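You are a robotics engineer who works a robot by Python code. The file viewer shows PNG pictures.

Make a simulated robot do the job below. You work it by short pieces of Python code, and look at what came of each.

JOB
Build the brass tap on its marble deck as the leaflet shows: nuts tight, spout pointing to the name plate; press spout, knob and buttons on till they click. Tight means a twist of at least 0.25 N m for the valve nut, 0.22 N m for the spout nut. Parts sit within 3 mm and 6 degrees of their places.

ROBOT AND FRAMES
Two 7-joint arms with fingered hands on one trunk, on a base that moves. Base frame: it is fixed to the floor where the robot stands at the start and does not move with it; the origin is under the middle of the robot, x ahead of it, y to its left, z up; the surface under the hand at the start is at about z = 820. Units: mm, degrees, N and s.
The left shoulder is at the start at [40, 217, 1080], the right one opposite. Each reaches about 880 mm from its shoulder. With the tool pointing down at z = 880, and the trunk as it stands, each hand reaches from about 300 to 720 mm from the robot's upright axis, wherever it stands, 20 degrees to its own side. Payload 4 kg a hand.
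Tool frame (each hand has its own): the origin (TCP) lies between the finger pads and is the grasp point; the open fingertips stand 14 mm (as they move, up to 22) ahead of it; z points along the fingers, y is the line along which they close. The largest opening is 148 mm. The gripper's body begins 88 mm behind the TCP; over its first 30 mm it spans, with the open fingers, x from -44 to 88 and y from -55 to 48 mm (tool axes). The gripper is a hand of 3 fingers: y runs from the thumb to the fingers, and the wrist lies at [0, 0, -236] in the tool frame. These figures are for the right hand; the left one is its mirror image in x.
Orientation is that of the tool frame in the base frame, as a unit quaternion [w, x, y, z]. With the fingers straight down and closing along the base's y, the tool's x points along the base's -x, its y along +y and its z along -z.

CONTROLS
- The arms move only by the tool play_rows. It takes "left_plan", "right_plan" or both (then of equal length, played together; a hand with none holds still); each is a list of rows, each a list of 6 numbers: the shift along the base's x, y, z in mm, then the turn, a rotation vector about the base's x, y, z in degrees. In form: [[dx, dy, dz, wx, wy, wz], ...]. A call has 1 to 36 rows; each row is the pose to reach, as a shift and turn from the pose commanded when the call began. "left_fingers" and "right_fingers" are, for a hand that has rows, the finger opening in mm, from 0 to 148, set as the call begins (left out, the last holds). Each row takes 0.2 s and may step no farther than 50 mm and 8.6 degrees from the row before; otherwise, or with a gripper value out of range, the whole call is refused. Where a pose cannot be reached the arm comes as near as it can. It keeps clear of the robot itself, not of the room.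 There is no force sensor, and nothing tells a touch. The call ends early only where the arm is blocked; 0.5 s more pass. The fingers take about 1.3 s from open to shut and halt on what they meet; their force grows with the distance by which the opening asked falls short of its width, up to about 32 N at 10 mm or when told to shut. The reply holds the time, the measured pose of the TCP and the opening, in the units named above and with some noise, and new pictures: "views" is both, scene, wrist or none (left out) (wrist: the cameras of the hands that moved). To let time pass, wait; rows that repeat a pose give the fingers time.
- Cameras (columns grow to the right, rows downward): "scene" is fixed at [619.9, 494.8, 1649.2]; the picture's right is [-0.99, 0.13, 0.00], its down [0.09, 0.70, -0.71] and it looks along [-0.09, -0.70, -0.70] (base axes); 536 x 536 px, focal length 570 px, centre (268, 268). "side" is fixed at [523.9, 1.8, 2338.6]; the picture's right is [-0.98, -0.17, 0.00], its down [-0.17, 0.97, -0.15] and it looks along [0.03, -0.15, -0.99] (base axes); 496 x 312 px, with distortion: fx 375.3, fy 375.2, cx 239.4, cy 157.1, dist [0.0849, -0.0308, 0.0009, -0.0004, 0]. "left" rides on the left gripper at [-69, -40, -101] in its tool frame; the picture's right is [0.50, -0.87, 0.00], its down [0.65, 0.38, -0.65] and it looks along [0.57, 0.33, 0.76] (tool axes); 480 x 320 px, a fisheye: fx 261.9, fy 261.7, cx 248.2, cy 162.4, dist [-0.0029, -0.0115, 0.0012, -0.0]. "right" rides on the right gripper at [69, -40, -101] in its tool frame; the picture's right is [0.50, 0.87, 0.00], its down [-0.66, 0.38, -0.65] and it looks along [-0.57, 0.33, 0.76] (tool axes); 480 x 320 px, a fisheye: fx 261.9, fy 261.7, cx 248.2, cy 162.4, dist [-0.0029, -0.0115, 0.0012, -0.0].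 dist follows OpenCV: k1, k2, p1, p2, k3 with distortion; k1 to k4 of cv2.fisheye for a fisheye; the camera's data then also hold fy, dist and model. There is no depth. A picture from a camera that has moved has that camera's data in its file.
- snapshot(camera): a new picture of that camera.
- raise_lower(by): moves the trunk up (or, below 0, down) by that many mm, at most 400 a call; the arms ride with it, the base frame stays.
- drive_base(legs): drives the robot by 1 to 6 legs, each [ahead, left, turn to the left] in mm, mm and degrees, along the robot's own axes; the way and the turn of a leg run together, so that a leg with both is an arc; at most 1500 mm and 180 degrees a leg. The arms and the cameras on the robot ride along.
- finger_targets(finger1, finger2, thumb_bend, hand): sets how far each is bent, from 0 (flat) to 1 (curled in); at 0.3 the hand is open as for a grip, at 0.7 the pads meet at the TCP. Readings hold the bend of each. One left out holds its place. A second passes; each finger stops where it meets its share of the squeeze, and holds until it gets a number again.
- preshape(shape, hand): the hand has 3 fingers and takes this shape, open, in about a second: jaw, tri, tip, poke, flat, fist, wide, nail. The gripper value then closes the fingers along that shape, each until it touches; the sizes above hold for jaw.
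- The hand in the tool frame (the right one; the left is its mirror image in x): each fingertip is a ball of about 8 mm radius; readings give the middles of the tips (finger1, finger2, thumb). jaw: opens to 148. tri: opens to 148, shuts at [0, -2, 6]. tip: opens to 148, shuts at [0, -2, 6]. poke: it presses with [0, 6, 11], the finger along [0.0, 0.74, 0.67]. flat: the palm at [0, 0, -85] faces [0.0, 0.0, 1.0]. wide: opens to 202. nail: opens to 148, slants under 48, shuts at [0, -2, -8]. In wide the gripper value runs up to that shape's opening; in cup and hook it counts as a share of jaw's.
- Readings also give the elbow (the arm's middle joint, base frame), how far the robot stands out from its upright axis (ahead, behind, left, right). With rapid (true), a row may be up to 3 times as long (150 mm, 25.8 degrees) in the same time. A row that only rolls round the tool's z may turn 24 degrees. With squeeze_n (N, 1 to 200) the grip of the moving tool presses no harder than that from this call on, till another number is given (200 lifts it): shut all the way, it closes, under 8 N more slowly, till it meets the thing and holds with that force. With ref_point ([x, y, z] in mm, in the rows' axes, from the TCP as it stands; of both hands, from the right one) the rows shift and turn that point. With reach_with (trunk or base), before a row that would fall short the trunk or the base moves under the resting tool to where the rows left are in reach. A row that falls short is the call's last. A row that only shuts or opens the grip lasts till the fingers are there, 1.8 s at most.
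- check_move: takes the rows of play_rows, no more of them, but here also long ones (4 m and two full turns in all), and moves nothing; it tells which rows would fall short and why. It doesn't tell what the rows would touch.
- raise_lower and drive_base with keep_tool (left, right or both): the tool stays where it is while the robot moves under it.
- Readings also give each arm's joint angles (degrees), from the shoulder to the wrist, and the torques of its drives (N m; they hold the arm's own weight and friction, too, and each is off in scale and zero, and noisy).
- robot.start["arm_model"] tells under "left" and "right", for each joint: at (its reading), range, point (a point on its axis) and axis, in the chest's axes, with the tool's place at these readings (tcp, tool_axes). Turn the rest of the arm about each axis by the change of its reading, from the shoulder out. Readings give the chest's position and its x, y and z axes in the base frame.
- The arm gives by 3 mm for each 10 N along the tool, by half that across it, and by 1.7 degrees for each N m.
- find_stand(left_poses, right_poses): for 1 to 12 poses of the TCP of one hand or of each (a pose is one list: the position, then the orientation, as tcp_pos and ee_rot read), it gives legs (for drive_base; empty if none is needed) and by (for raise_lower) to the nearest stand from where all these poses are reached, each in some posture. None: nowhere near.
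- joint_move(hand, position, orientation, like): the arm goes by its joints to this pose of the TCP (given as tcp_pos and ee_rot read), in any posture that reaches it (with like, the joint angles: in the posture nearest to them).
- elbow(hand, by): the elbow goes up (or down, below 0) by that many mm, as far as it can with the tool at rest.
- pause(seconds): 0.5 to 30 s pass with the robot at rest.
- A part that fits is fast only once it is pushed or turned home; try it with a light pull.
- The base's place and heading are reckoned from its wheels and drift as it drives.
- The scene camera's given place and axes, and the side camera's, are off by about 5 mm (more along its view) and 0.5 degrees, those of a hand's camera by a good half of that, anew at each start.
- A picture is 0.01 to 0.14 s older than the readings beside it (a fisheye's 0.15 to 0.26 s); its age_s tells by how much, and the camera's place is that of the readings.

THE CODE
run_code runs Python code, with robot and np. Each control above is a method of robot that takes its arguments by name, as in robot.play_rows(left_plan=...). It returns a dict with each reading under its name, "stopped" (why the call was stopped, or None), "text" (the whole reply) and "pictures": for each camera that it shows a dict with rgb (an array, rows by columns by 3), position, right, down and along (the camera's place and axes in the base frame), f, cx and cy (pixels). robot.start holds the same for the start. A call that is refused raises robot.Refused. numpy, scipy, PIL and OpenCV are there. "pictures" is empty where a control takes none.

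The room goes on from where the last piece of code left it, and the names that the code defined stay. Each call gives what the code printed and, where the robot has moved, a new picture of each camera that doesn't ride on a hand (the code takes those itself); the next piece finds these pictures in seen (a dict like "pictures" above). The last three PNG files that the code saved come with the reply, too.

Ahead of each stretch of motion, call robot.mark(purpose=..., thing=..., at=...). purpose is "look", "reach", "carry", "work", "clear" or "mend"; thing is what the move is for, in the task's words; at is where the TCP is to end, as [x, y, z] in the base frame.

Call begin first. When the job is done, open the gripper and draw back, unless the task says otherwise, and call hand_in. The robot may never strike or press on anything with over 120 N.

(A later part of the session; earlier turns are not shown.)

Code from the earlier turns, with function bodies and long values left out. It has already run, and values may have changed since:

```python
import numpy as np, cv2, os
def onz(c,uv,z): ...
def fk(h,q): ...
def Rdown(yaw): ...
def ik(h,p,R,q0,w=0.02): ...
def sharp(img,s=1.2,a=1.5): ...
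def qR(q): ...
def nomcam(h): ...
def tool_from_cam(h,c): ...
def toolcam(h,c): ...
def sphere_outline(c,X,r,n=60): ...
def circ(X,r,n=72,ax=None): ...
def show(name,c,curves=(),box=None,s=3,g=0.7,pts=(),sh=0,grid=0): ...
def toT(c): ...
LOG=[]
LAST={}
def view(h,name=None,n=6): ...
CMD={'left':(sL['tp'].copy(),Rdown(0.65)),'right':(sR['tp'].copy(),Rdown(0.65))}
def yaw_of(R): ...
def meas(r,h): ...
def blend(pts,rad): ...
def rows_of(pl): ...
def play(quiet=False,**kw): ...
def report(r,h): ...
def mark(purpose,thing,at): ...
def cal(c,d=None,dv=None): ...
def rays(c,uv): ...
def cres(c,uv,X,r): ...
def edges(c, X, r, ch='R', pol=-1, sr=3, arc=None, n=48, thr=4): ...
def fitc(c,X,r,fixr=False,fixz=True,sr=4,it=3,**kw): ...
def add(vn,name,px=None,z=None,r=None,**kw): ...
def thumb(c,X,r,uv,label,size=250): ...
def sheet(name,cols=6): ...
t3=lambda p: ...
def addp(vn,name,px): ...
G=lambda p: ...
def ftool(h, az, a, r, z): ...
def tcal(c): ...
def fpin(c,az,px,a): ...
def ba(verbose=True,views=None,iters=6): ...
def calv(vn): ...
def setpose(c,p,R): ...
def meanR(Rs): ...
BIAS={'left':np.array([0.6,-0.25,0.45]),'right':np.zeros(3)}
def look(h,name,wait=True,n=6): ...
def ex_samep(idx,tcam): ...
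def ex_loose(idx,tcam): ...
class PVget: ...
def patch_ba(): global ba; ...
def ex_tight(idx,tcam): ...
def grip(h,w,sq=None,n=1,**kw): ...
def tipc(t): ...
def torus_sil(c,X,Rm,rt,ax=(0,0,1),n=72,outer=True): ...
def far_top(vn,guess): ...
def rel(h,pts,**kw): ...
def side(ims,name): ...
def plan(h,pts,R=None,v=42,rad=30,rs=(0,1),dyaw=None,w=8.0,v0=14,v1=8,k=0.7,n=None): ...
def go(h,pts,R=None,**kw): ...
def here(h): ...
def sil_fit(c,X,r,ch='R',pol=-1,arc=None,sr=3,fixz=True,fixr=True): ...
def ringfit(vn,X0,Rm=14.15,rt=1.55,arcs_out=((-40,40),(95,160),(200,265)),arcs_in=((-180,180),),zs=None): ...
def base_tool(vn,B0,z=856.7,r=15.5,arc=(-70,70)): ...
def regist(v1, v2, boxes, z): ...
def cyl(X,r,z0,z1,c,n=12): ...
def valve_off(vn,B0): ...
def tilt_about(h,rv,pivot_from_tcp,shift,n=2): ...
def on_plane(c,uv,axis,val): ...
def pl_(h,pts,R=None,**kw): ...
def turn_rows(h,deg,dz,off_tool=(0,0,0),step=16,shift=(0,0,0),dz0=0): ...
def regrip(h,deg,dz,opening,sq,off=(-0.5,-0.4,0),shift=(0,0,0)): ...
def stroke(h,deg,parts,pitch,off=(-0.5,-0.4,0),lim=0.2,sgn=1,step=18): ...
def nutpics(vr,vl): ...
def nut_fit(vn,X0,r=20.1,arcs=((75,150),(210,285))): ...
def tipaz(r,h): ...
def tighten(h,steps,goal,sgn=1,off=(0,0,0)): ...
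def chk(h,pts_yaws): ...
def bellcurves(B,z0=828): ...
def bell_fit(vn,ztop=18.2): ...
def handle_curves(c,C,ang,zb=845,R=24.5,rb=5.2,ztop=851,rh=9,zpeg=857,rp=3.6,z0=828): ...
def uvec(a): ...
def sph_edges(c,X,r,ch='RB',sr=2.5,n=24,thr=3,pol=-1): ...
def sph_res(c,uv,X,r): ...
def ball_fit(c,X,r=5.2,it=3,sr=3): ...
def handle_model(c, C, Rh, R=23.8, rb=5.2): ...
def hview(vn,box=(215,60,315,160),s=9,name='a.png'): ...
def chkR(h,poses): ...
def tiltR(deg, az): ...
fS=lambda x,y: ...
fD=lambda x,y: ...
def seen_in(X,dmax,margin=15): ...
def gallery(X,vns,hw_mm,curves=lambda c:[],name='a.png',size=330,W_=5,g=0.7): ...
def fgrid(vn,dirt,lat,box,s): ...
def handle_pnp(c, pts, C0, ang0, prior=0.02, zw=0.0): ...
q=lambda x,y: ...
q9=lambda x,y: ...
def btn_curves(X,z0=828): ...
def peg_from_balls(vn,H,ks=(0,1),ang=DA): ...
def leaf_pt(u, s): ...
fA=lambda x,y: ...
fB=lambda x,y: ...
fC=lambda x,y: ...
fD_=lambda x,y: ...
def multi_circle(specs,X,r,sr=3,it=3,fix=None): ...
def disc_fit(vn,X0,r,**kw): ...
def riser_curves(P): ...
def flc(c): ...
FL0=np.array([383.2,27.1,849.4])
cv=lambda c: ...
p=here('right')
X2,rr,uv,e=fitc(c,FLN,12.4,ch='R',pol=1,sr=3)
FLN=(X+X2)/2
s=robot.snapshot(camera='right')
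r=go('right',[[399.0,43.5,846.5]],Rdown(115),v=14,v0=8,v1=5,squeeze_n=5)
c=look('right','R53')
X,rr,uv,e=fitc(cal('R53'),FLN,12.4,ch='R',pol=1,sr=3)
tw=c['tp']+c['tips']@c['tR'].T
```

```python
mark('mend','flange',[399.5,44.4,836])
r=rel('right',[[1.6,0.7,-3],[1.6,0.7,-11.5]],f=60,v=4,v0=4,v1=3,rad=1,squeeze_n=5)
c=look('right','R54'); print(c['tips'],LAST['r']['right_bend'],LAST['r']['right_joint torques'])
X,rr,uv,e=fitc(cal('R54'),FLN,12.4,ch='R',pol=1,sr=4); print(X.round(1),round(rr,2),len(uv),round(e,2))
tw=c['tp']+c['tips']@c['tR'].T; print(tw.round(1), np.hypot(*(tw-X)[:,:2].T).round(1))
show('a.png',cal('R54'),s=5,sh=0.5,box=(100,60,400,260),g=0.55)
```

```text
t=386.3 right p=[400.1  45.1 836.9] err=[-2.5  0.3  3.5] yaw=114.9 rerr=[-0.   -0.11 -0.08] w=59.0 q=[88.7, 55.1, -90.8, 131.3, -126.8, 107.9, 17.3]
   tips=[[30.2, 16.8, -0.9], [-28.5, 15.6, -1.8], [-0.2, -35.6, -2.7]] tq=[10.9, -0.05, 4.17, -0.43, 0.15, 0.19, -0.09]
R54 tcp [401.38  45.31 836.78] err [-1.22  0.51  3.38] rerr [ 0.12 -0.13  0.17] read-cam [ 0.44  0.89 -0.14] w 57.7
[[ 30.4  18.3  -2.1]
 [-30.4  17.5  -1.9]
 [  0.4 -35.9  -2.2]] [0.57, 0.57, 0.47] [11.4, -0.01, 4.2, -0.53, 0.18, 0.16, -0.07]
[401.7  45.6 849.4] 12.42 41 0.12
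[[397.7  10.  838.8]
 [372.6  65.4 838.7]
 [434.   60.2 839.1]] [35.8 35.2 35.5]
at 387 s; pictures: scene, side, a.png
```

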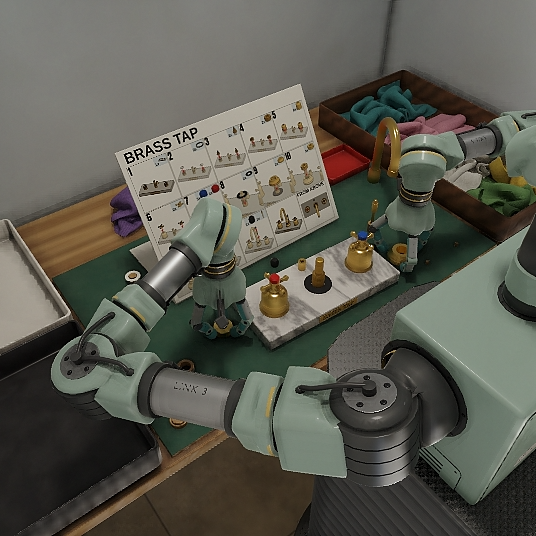

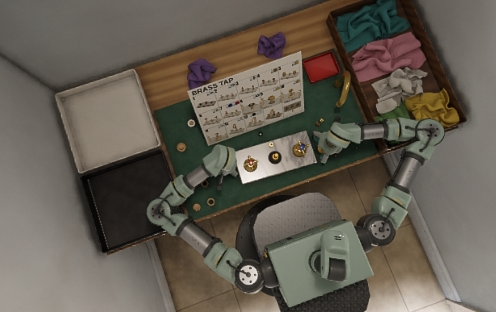

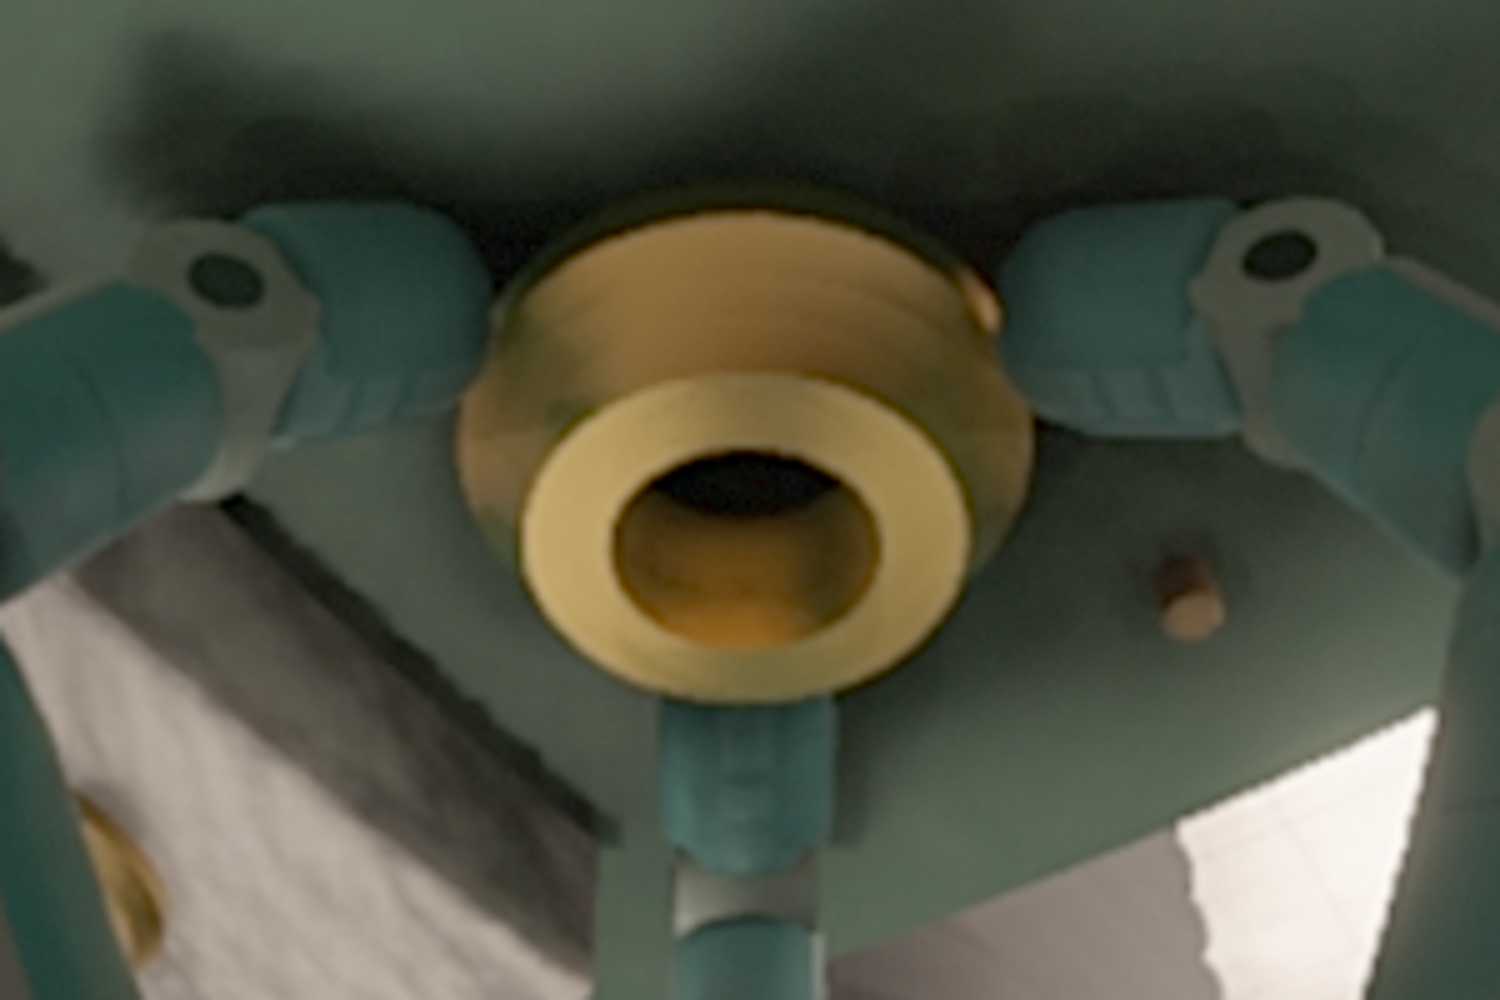

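```python
mark('mend','flange',[401.4,45.3,835.5])
r=play(right=[(np.array([0,0,-1.0]),np.zeros(3))]*4,right_fingers=0,squeeze_n=5)
c=look('right','R55'); print(c['tips'],LAST['r']['right_bend'],LAST['r']['right_joint torques'])
X,rr,uv,e=fitc(cal('R55'),X,12.4,ch='R',pol=1,sr=4); print(X.round(1),round(rr,2),len(uv),round(e,2))
tw=c['tp']+c['tips']@c['tR'].T; print(tw.round(1), np.hypot(*(tw-X)[:,:2].T).round(1))
show('a.png',cal('R55'),s=5,sh=0.5,box=(100,60,400,260),g=0.55)
```

```text
t=387.8 right p=[400.3  44.3 833.6] err=[-2.3 -0.5  1.2] yaw=115.2 rerr=[0.   0.   0.17] w=55.0 q=[88.4, 55.1, -91.0, 131.2, -126.9, 107.7, 17.2]
   tips=[[29.2, 17.1, -4.1], [-29.1, 16.7, -4.3], [0.1, -34.4, -3.9]] tq=[11.74, 0.44, 4.96, -0.32, 0.16, 0.18, -0.06]
R55 tcp [400.94  44.86 834.67] err [-1.66  0.06  2.27] rerr [ 0.07 -0.03  0.17] read-cam [ 1.18  0.28 -1.45] w 55.0
[[ 29.2  17.1  -4.1]
 [-29.1  16.7  -4.3]
 [  0.1 -34.4  -3.9]] [0.59, 0.59, 0.47] [12.0, 0.65, 4.69, -0.37, 0.19, 0.22, -0.06]
[401.3  45.3 849.4] 12.41 41 0.1
[[397.9  11.2 838.7]
 [373.5  64.1 839. ]
 [432.1  59.4 838.6]] [34.3 33.6 33.8]
at 388 s; pictures: scene, side, a.png
```

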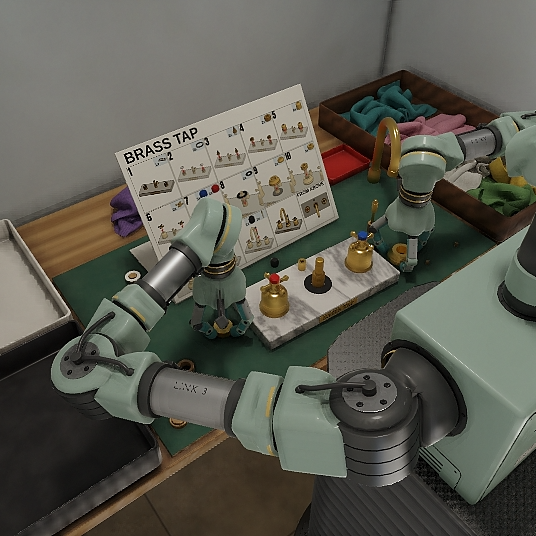

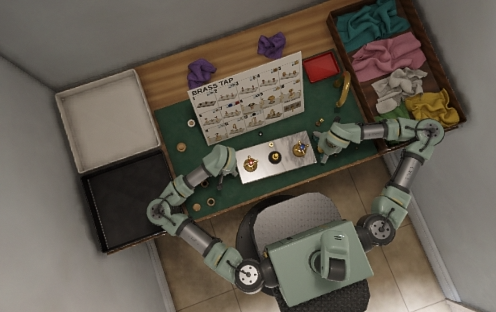

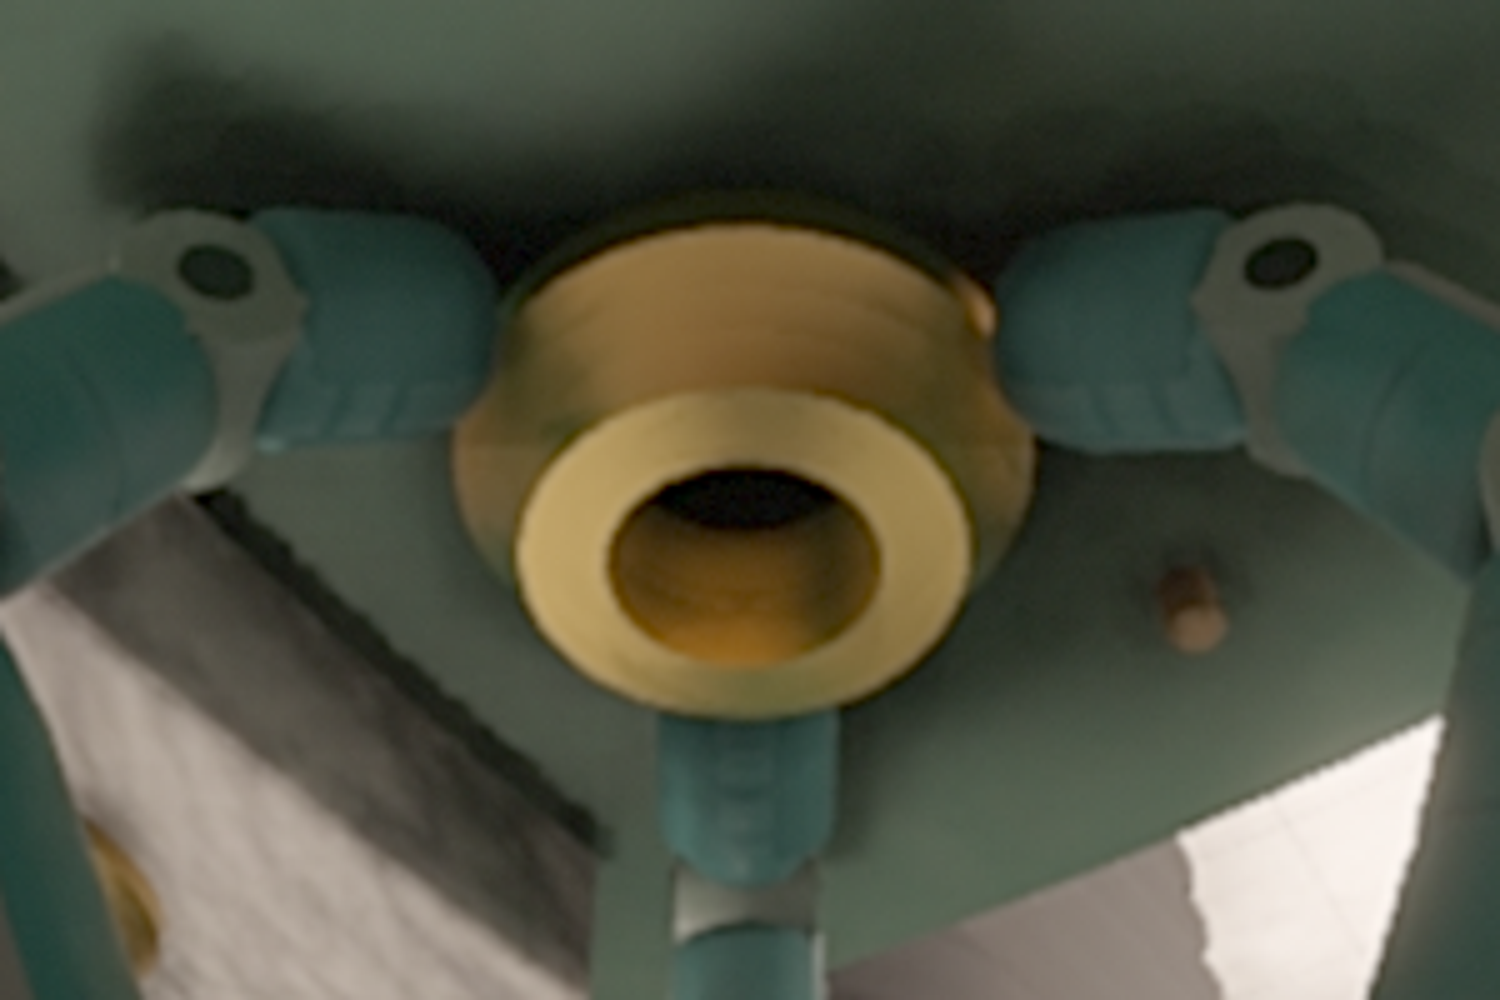

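```python
mark('carry','flange',[401,45,842])
r=play(right=[(np.array([0,0,z]),np.zeros(3)) for z in (2,5,8)],squeeze_n=7)
c=look('right','R56'); print(c['tips'],LAST['r']['right_bend'],LAST['r']['right_joint torques'])
for z in (849.4,852,855,857):
    X_,rr,uv,e=fitc(cal('R56'),[X[0],X[1],z],12.4,ch='R',pol=1,sr=5); print(X_.round(1),round(rr,2),len(uv),round(e,2))
tw=c['tp']+c['tips']@c['tR'].T; print(tw.round(1))
show('a.png',cal('R56'),s=5,sh=0.5,box=(100,60,400,260),g=0.55)
```

```text
t=389.7 right p=[399.8  42.9 841.4] err=[-2.8 -1.9  1. ] yaw=115.0 rerr=[0.   0.   0.02] w=51.6 q=[89.3, 55.1, -90.6, 131.2, -126.1, 108.6, 16.8]
   tips=[[26.0, 15.3, -6.5], [-26.0, 14.7, -6.0], [0.3, -32.1, -6.0]] tq=[13.31, -0.29, 5.5, -0.69, 0.16, 0.16, -0.08]
R56 tcp [400.86  44.12 841.56] err [-1.74 -0.68  1.16] rerr [0.03 0.02 0.06] read-cam [ 0.91 -0.54  0.41] w 46.0
[[ 25.   13.8  -9.2]
 [-25.2  14.7  -8.7]
 [ -0.4 -31.   -7.9]] [0.63, 0.63, 0.5] [12.88, -0.24, 5.0, -0.25, 0.24, 0.18, -0.06]
[401.4  44.9 849.4] 12.36 42 0.12
[403.3  43.6 852. ] 12.01 42 0.12
[405.4  42.1 855. ] 11.62 42 0.12
[406.8  41.2 857. ] 11.35 42 0.12
[[399.   15.6 850.7]
 [376.9  60.7 850.3]
 [428.8  57.6 849.5]]
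at 390 s; pictures: scene, side, a.png
```

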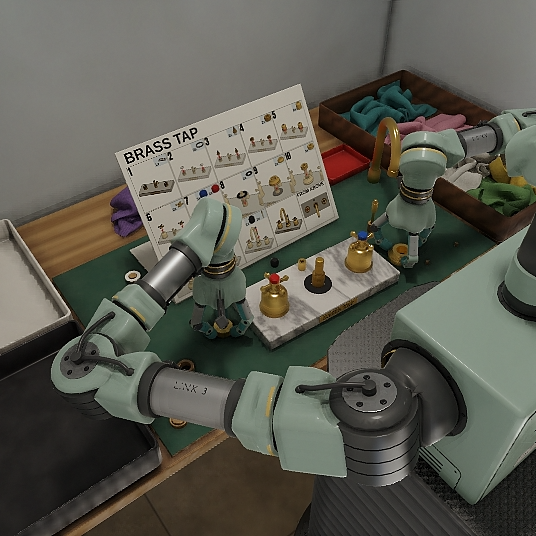

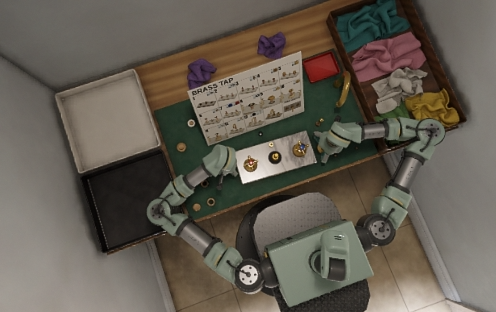

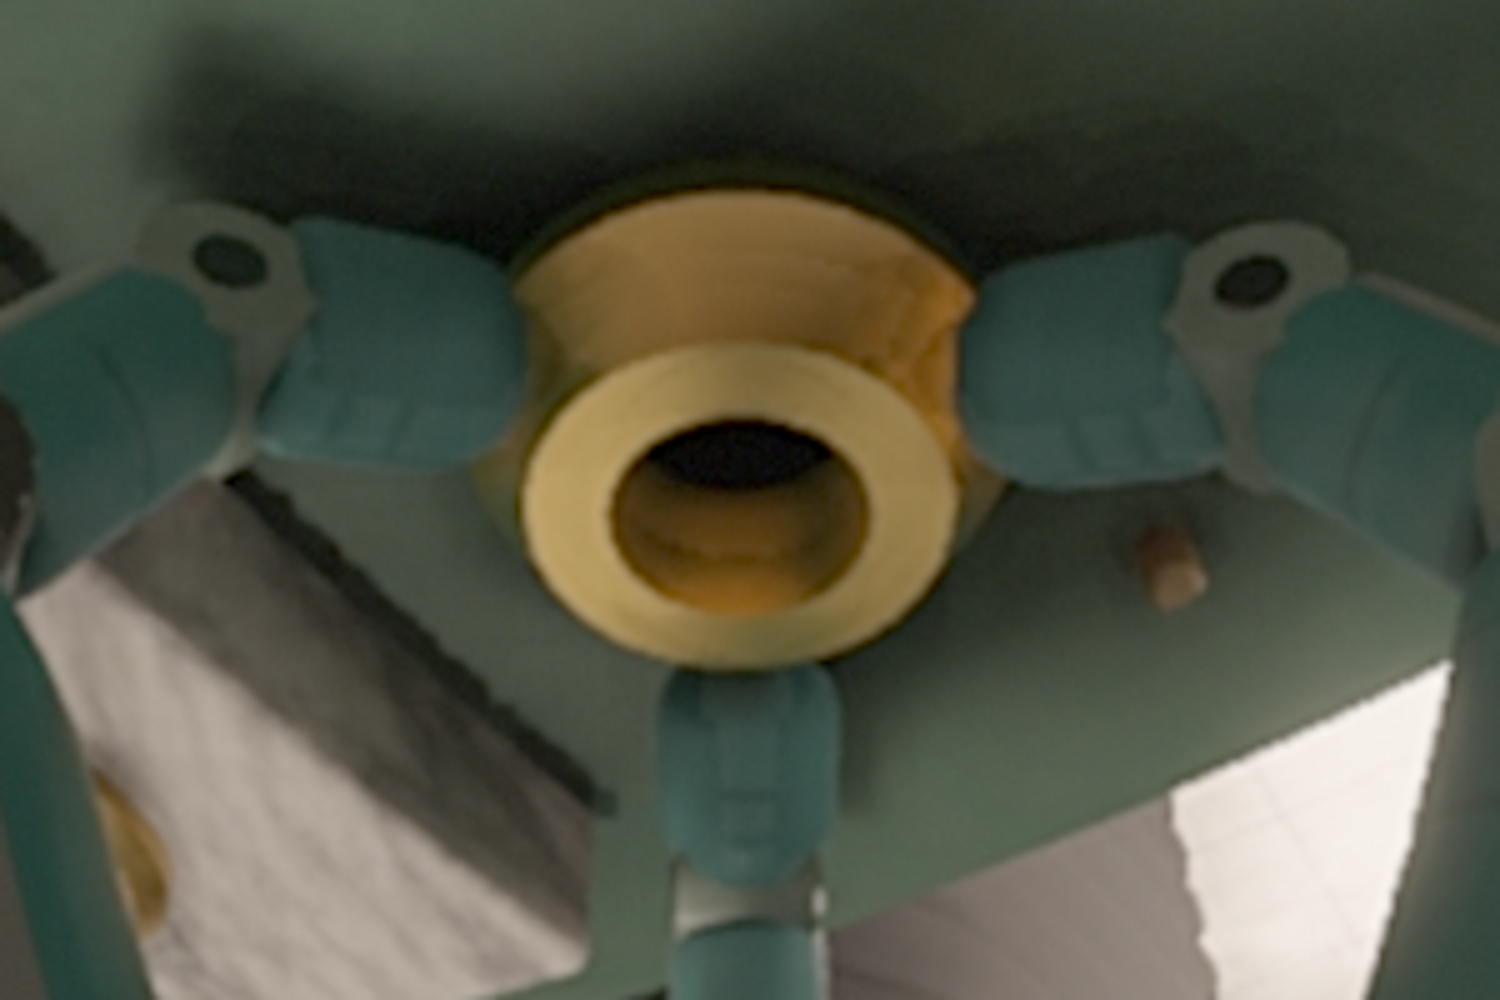

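```python
c=look('right','R57'); print(c['tips'],LAST['r']['right_bend'],LAST['r']['right_joint torques'])
X_,rr,uv,e=fitc(cal('R57'),[X[0],X[1],849.4],12.4,ch='R',pol=1,sr=5); print(X_.round(1),round(rr,2),len(uv),round(e,2))
tw=c['tp']+c['tips']@c['tR'].T; print(tw.round(1), np.hypot(*(tw-X_)[:,:2].T).round(1))
FLN=X_.copy()
# profile overlay on oblique views
def prof(c,C,pr):
    o=c['position']-C; a=np.arctan2(o[1],o[0]); out=[]
    for sgn in (1,-1):
        e=np.array([np.cos(a+sgn*np.pi/2),np.sin(a+sgn*np.pi/2),0])
        out.append(np.array([[C[0],C[1],z]+r*e for r,z in pr]))
    return out
gallery(FL0-[0,0,8],['R30','R34','R33','R38','L17'],40,curves=lambda c:[circ(FL0,20,36),circ([FL0[0],FL0[1],835.5],28.2,36),circ([FL0[0],FL0[1],830],28.2,36)],name='a.png',size=520,W_=3,g=0.6)
```

```text
R57 tcp [401.27  44.03 841.54] err [-1.33 -0.77  1.14] rerr [0.09 0.01 0.06] read-cam [ 1.91 -0.79 -0.39] w 42.2
[[ 25.   13.8  -9.2]
 [-24.8  14.   -7.6]
 [  0.5 -30.1  -8. ]] [0.64, 0.63, 0.51] [12.49, 0.09, 4.71, -0.38, 0.22, 0.16, -0.07]
[402.   44.3 849.4] 12.31 42 0.15
[[399.4  15.5 850.7]
 [378.1  60.6 849.2]
 [428.8  56.3 849.5]] [28.9 28.9 29.3]
at 391 s; pictures: scene, side, a.png
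```

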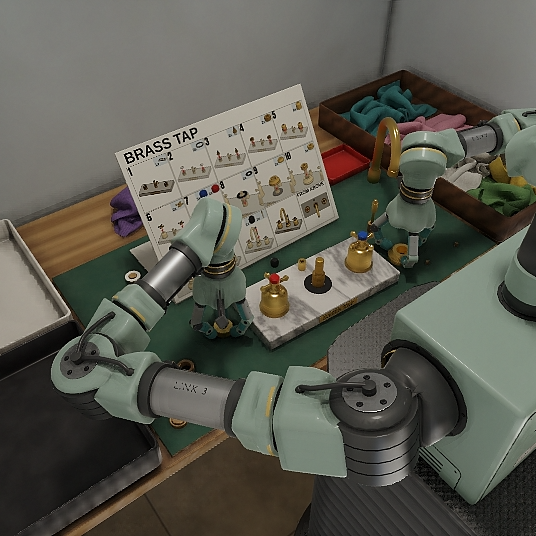

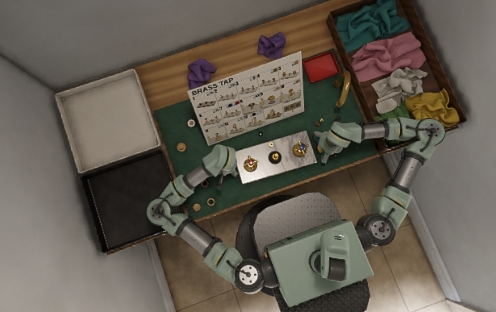

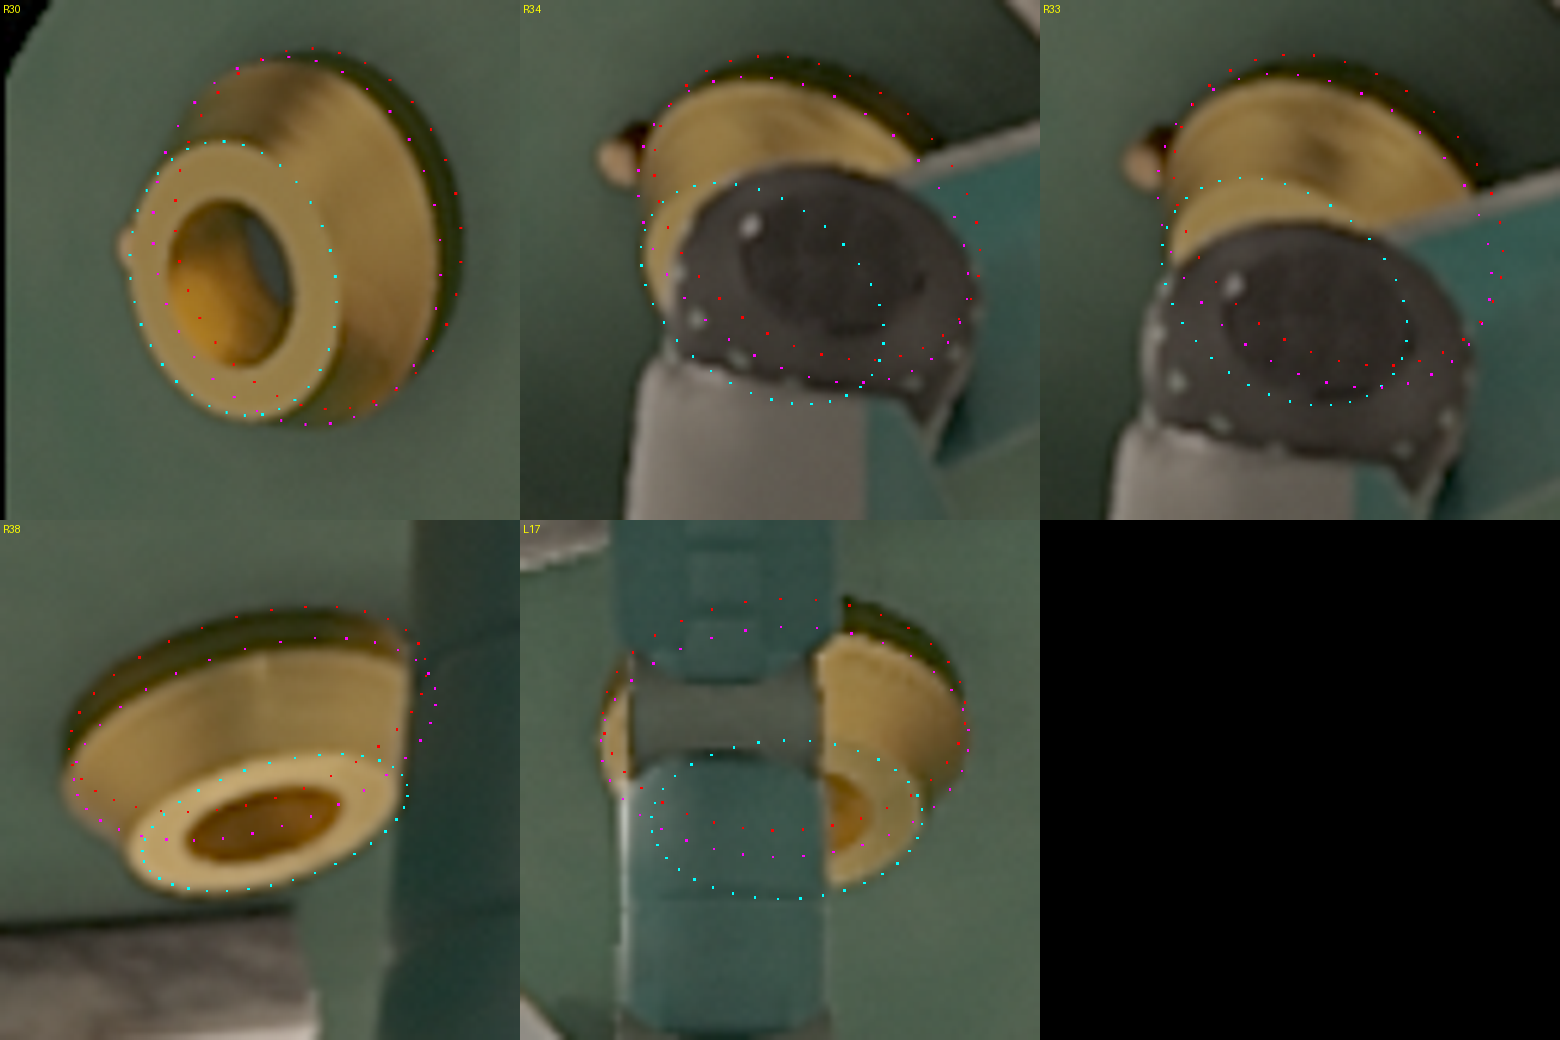

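```python
mark('mend','flange',[FLN[0],FLN[1],876])
BIAS['right']=np.array([-1.6,-0.6,1.3])
r=go('right',[[FLN[0],FLN[1],877]],Rdown(115),f=48,v=20,v0=4,v1=10,squeeze_n=8)
r=robot.preshape(shape='jaw',hand='right'); LAST['r']=r; LOG.append(r); report(r,'right')
mark('mend','flange',[FLN[0],FLN[1],854.5])
r=go('right',[[FLN[0],FLN[1],854.6]],Rdown(115),f=50,v=4.5,v0=3,v1=4,squeeze_n=12)
c=look('right','R58'); print(c['tips'],LAST['r']['right_bend'])
X_,rr,uv,e=fitc(cal('R58'),FLN,12.4,ch='R',pol=1,sr=5); print(X_.round(1),round(rr,2),len(uv),round(e,2))
tw=c['tp']+c['tips']@c['tR'].T; print(tw.round(1), np.hypot(*(tw-X_)[:,:2].T).round(1))
show('a.png',cal('R58'),s=5,sh=0.5,box=(100,60,400,260),g=0.55)
```

```text
t=392.0 right p=[401.1  43.3 876.2] err=[-2.5 -1.7  0.5] yaw=115.0 rerr=[0.   0.   0.02] w=48.4 q=[93.8, 55.0, -88.6, 130.9, -122.3, 112.3, 14.8]
   tips=[[27.6, 14.3, -8.6], [-27.7, 16.0, -9.3], [-0.2, -32.3, -8.2]] tq=[13.82, -1.03, 5.85, -1.52, 0.07, 0.07, -0.12]
t=392.9 right p=[401.1  43.3 875.9] err=[-2.5 -1.7  0.2] yaw=115.0 rerr=[0.   0.   0.02] w=138.5 q=[93.8, 55.0, -88.6, 130.9, -122.2, 112.3, 14.8]
   tips=[[68.5, 38.7, 6.7], [-67.6, 38.7, 5.4], [0.4, -80.9, 6.2]] tq=[13.11, -0.59, 5.74, -0.99, -0.03, -0.01, -0.05]
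t=394.8 right p=[400.8  45.1 853.2] err=[-2.9  0.2 -0.1] yaw=115.0 rerr=[0.   0.   0.02] w=56.1 q=[90.8, 55.0, -89.7, 131.2, -124.7, 110.1, 16.2]
   tips=[[29.5, 17.2, 5.3], [-29.6, 16.7, 5.7], [0.3, -38.3, 6.2]] tq=[13.22, -0.39, 5.72, -0.73, -0.02, 0.0, -0.09]
R58 tcp [400.51  44.51 853.42] err [-3.12 -0.4   0.12] rerr [0.01 0.06 0.02] read-cam [2.25 1.83 0.64] w 47.5
[[ 22.6  13.8   4.1]
 [-21.7  13.    3.9]
 [ -0.9 -30.4   4.4]] [0.6, 0.61, 0.57]
[401.7  44.  849.4] 12.23 46 0.13
[[397.6  18.2 849.3]
 [379.5  58.7 849.5]
 [427.7  58.2 849. ]] [26.1 26.6 29.6]
at 395 s; pictures: scene, side, a.png
```

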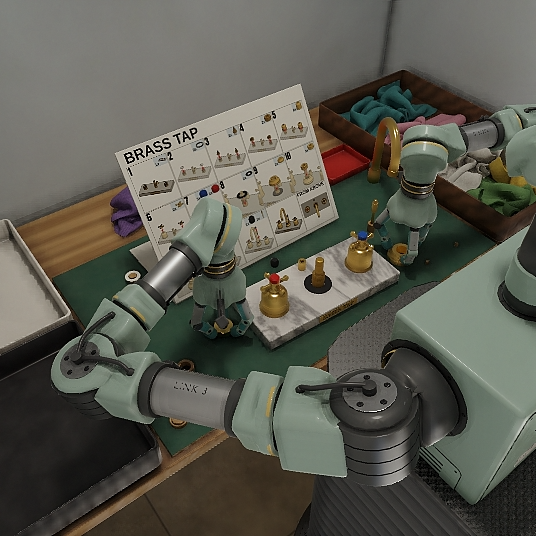

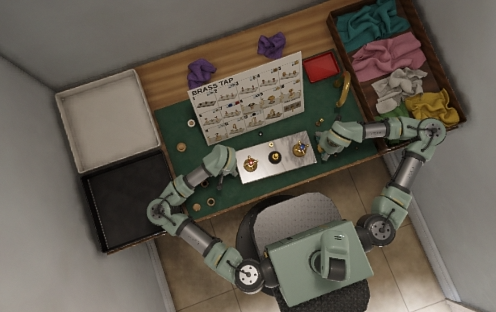

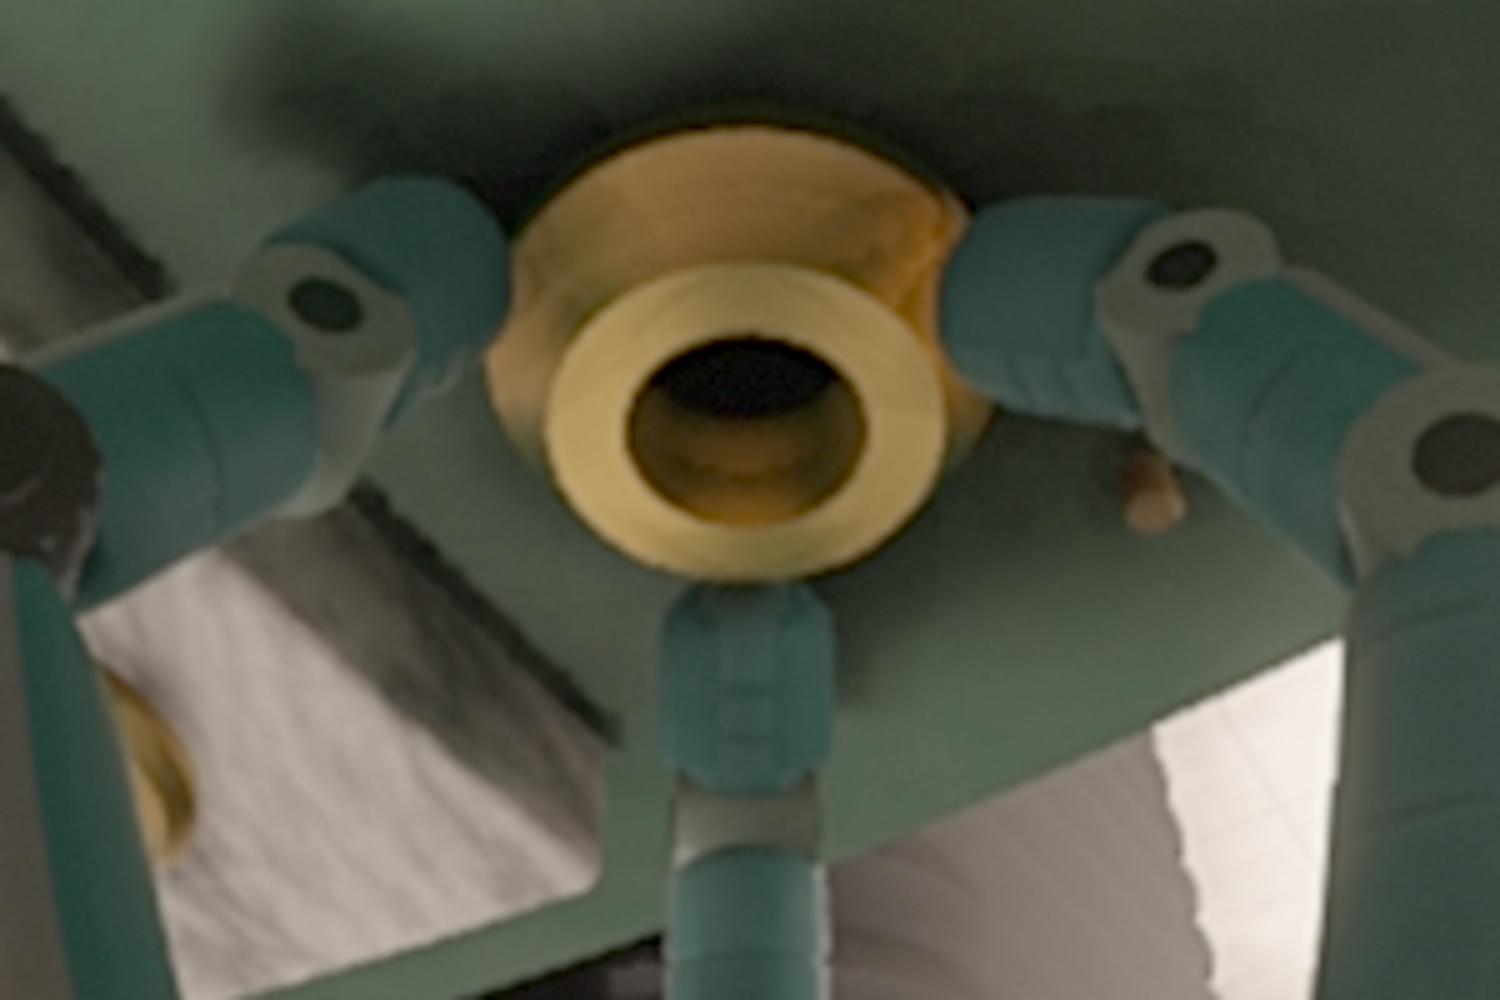

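```python
r=play(right=[(np.array([0.8,-0.3,0.9]),np.zeros(3))]*3,right_fingers=0,squeeze_n=12)
c=look('right','R59'); print(c['tips'],LAST['r']['right_bend'],LAST['r']['right_joint torques'])
X_,rr,uv,e=fitc(cal('R59'),FLN,12.4,ch='R',pol=1,sr=5); print(X_.round(1),round(rr,2),len(uv),round(e,2))
tw=c['tp']+c['tips']@c['tR'].T; print(tw.round(1), np.hypot(*(tw-X_)[:,:2].T).round(1))
show('a.png',cal('R59'),s=5,sh=0.5,box=(100,60,400,260),g=0.55)
```

```text
t=396.3 right p=[402.2  44.4 855.4] err=[-2.2 -0.2  1.2] yaw=115.0 rerr=[0.   0.   0.02] w=41.1 q=[91.0, 55.0, -89.6, 130.9, -124.6, 110.2, 15.8]
   tips=[[23.9, 14.0, 5.6], [-23.9, 13.8, 5.1], [-0.2, -26.3, 4.8]] tq=[13.24, -0.01, 5.31, -0.72, 0.1, 0.16, -0.07]
R59 tcp [402.72  45.67 855.71] err [-1.72  1.06  1.51] rerr [0.1  0.07 0.02] read-cam [ 1.67 -0.73  0.48] w 39.9
[[ 22.7  14.1   5.1]
 [-22.9  14.2   4.7]
 [  0.2 -26.1   5.9]] [0.6, 0.6, 0.6] [12.76, -0.01, 4.88, -0.6, 0.13, 0.19, -0.07]
[402.1  45.6 849.4] 12.33 45 0.15
[[399.5  19.1 850.6]
 [380.2  60.4 851.1]
 [426.4  56.5 849.8]] [26.6 26.4 26.7]
at 397 s; pictures: scene, side, a.png
```

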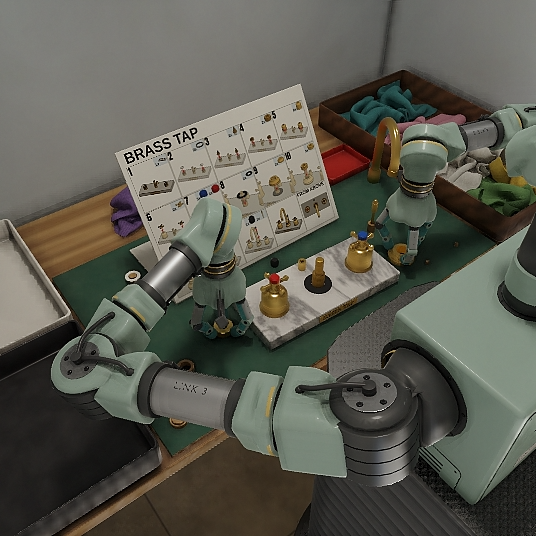

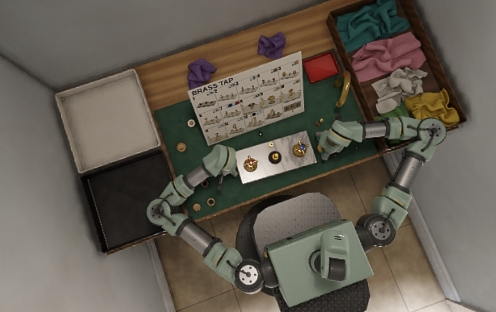

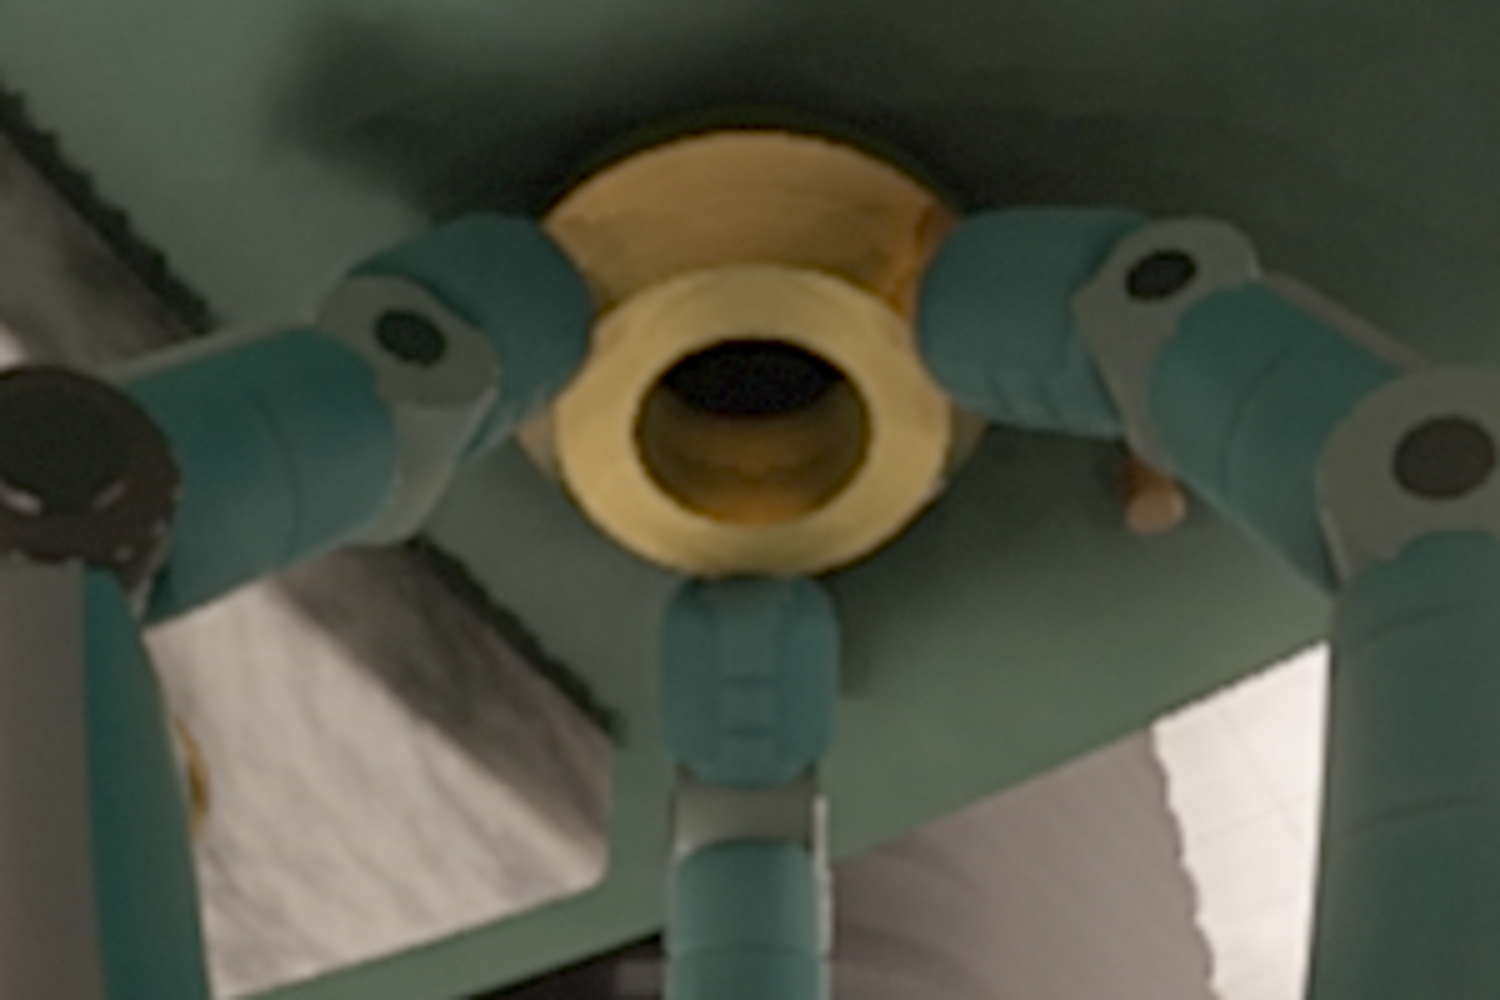

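```python
mark('carry','flange',[402.5,45.5,862])
r=play(right=[(np.array([0,0,z]),np.zeros(3)) for z in (1,2.5,4.5,7)],squeeze_n=12)
c=look('right','R60'); print(c['tips'],LAST['r']['right_bend'],LAST['r']['right_joint torques'])
for z in (849.4,852,855,857):
    X2,rr,uv,e=fitc(cal('R60'),[X_[0],X_[1],z],12.4,ch='R',pol=1,sr=5); print(X2.round(1),round(rr,2),len(uv),round(e,2))
tw=c['tp']+c['tips']@c['tR'].T; print(tw.round(1))
show('a.png',cal('R60'),s=5,sh=0.5,box=(100,60,400,260),g=0.55)
```

```text
t=398.2 right p=[403.   43.8 862. ] err=[-1.5 -0.8  0.8] yaw=115.0 rerr=[0.   0.   0.02] w=35.1 q=[91.9, 54.8, -89.2, 130.8, -123.8, 110.9, 15.5]
   tips=[[18.5, 9.9, 3.2], [-18.7, 10.1, 3.5], [0.3, -19.8, 4.1]] tq=[13.03, -0.61, 5.72, -0.8, -0.05, -0.03, -0.04]
R60 tcp [402.52  45.99 863.09] err [-1.92  1.39  1.89] rerr [0.11 0.04 0.1 ] read-cam [ 2.4   0.42 -0.48] w 16.9
[[ 12.6   6.4   5.8]
 [-12.1   6.5   5.7]
 [  0.6 -17.7   6.3]] [0.67, 0.67, 0.65] [11.59, 0.27, 4.45, -0.69, -0.02, -0.03, -0.07]
[401.8  44.6 849.4] 12.18 31 0.16
[403.4  43.6 852. ] 11.91 31 0.16
[405.1  42.5 855. ] 11.59 31 0.15
[400.4  47.2 857. ] 10.03 10 0.35
[[402.1  31.9 857.3]
 [391.5  54.2 857.4]
 [418.8  53.  856.8]]
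at 399 s; pictures: scene, side, a.png
```

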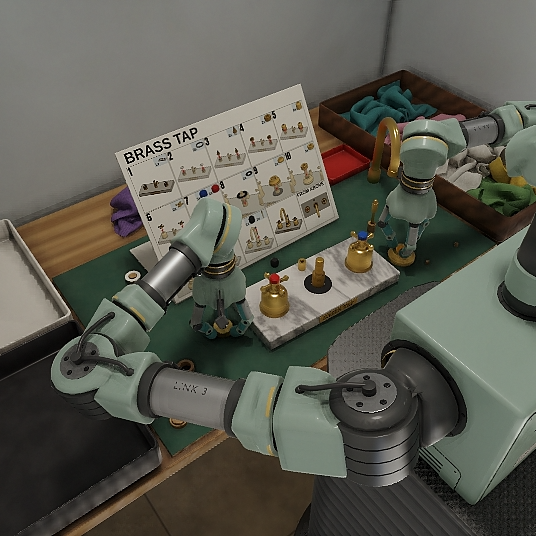

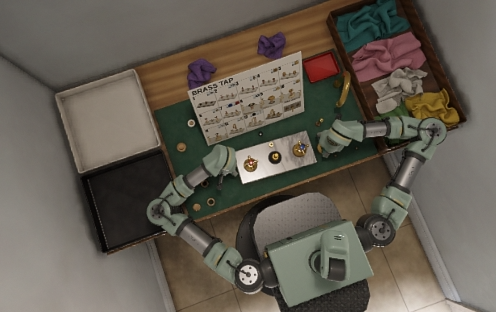

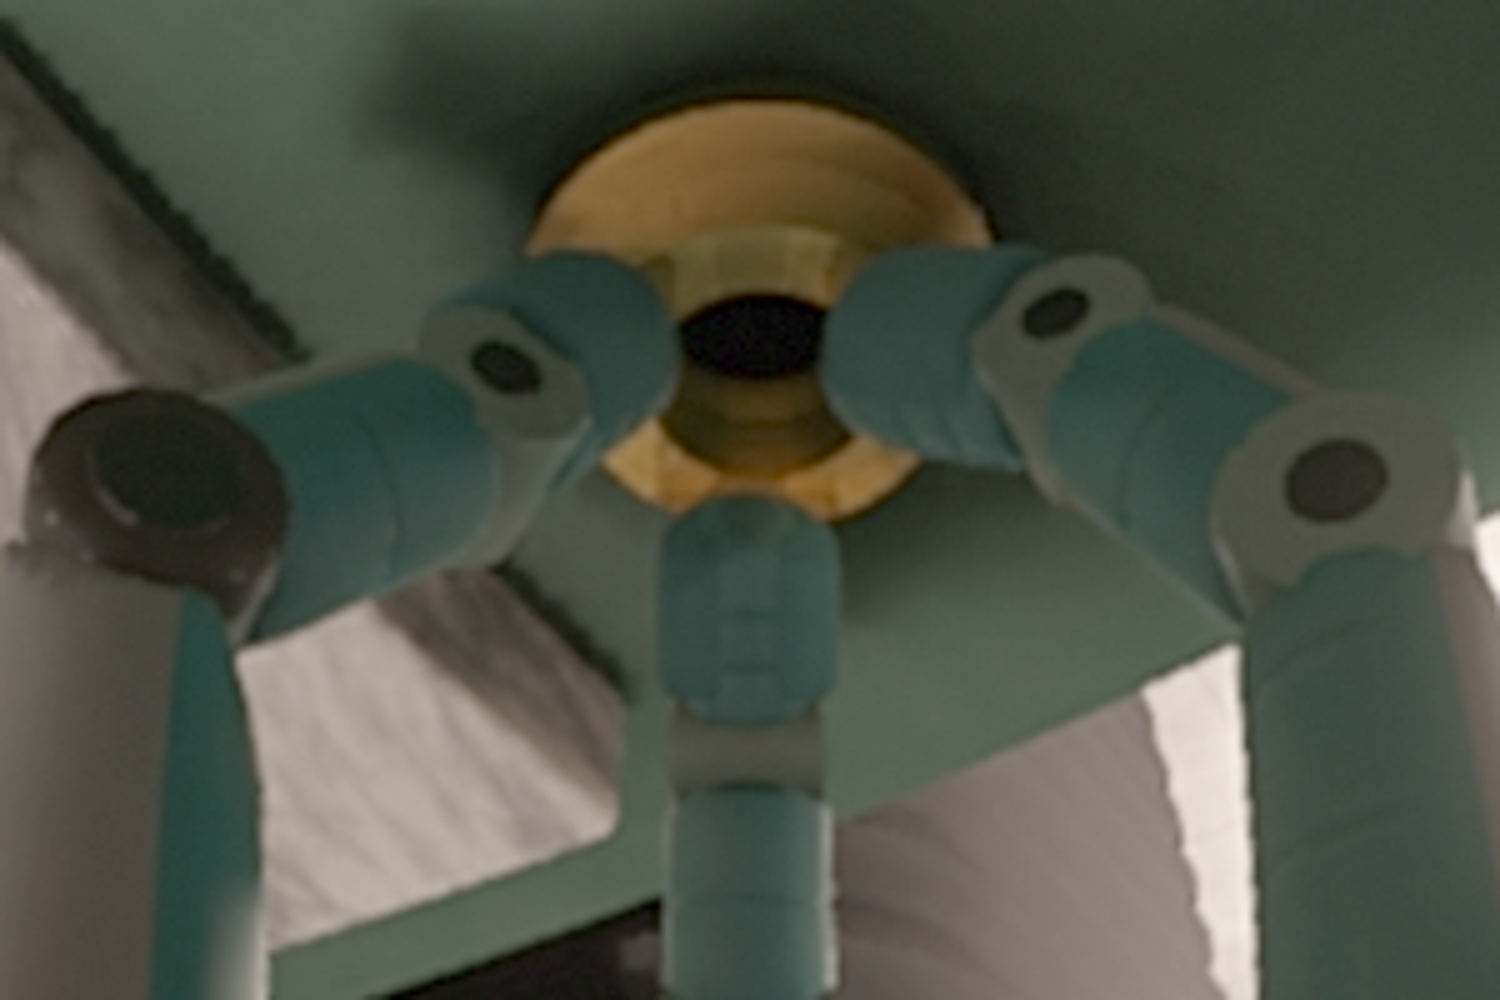

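```python
FLN=np.array([401.9,44.8,849.4])
for vn,pts in [('R52',[(654/3,634/3),(228/3,212/3),(440/3,415/3),(400/3,738/3)]),('R53',[(644/3,737/3),(145/3,289/3)])]:
    print(vn,[onz(cal(vn),np.array(p),856.7).round(1) for p in pts])
DAr=np.radians(-2.8); ev=np.array([np.cos(DAr),np.sin(DAr),0]); eu=np.array([-np.sin(DAr),np.cos(DAr),0])
FRc=onz(cal('R52'),np.array([654/3,634/3]),856.7)
cvs=lambda c:[np.array([FRc+ev*t for t in np.arange(0,131,2)]),np.array([FRc+eu*t for t in np.arange(0,100,2)]),circ(FRc+15*ev+9*eu,28.2),circ([421,149.9,858],28)]
gallery(FRc+20*ev+10*eu,['R52','R53','R51','R58','R44','S14'],60,curves=cvs,name='a.png',size=560,W_=3)
print(FRc)
```

```text
R52 [array([357.7,  99. , 856.7]), array([487.3,  93.5, 856.7]), array([430.7,  92.4, 856.7]), array([360.5, 200.9, 856.7])]
R53 [array([354.5, 101.6, 856.7]), array([486.4,  94.8, 856.7])]
[357.681  98.989 856.7  ]
at 399 s; pictures: a.png
```

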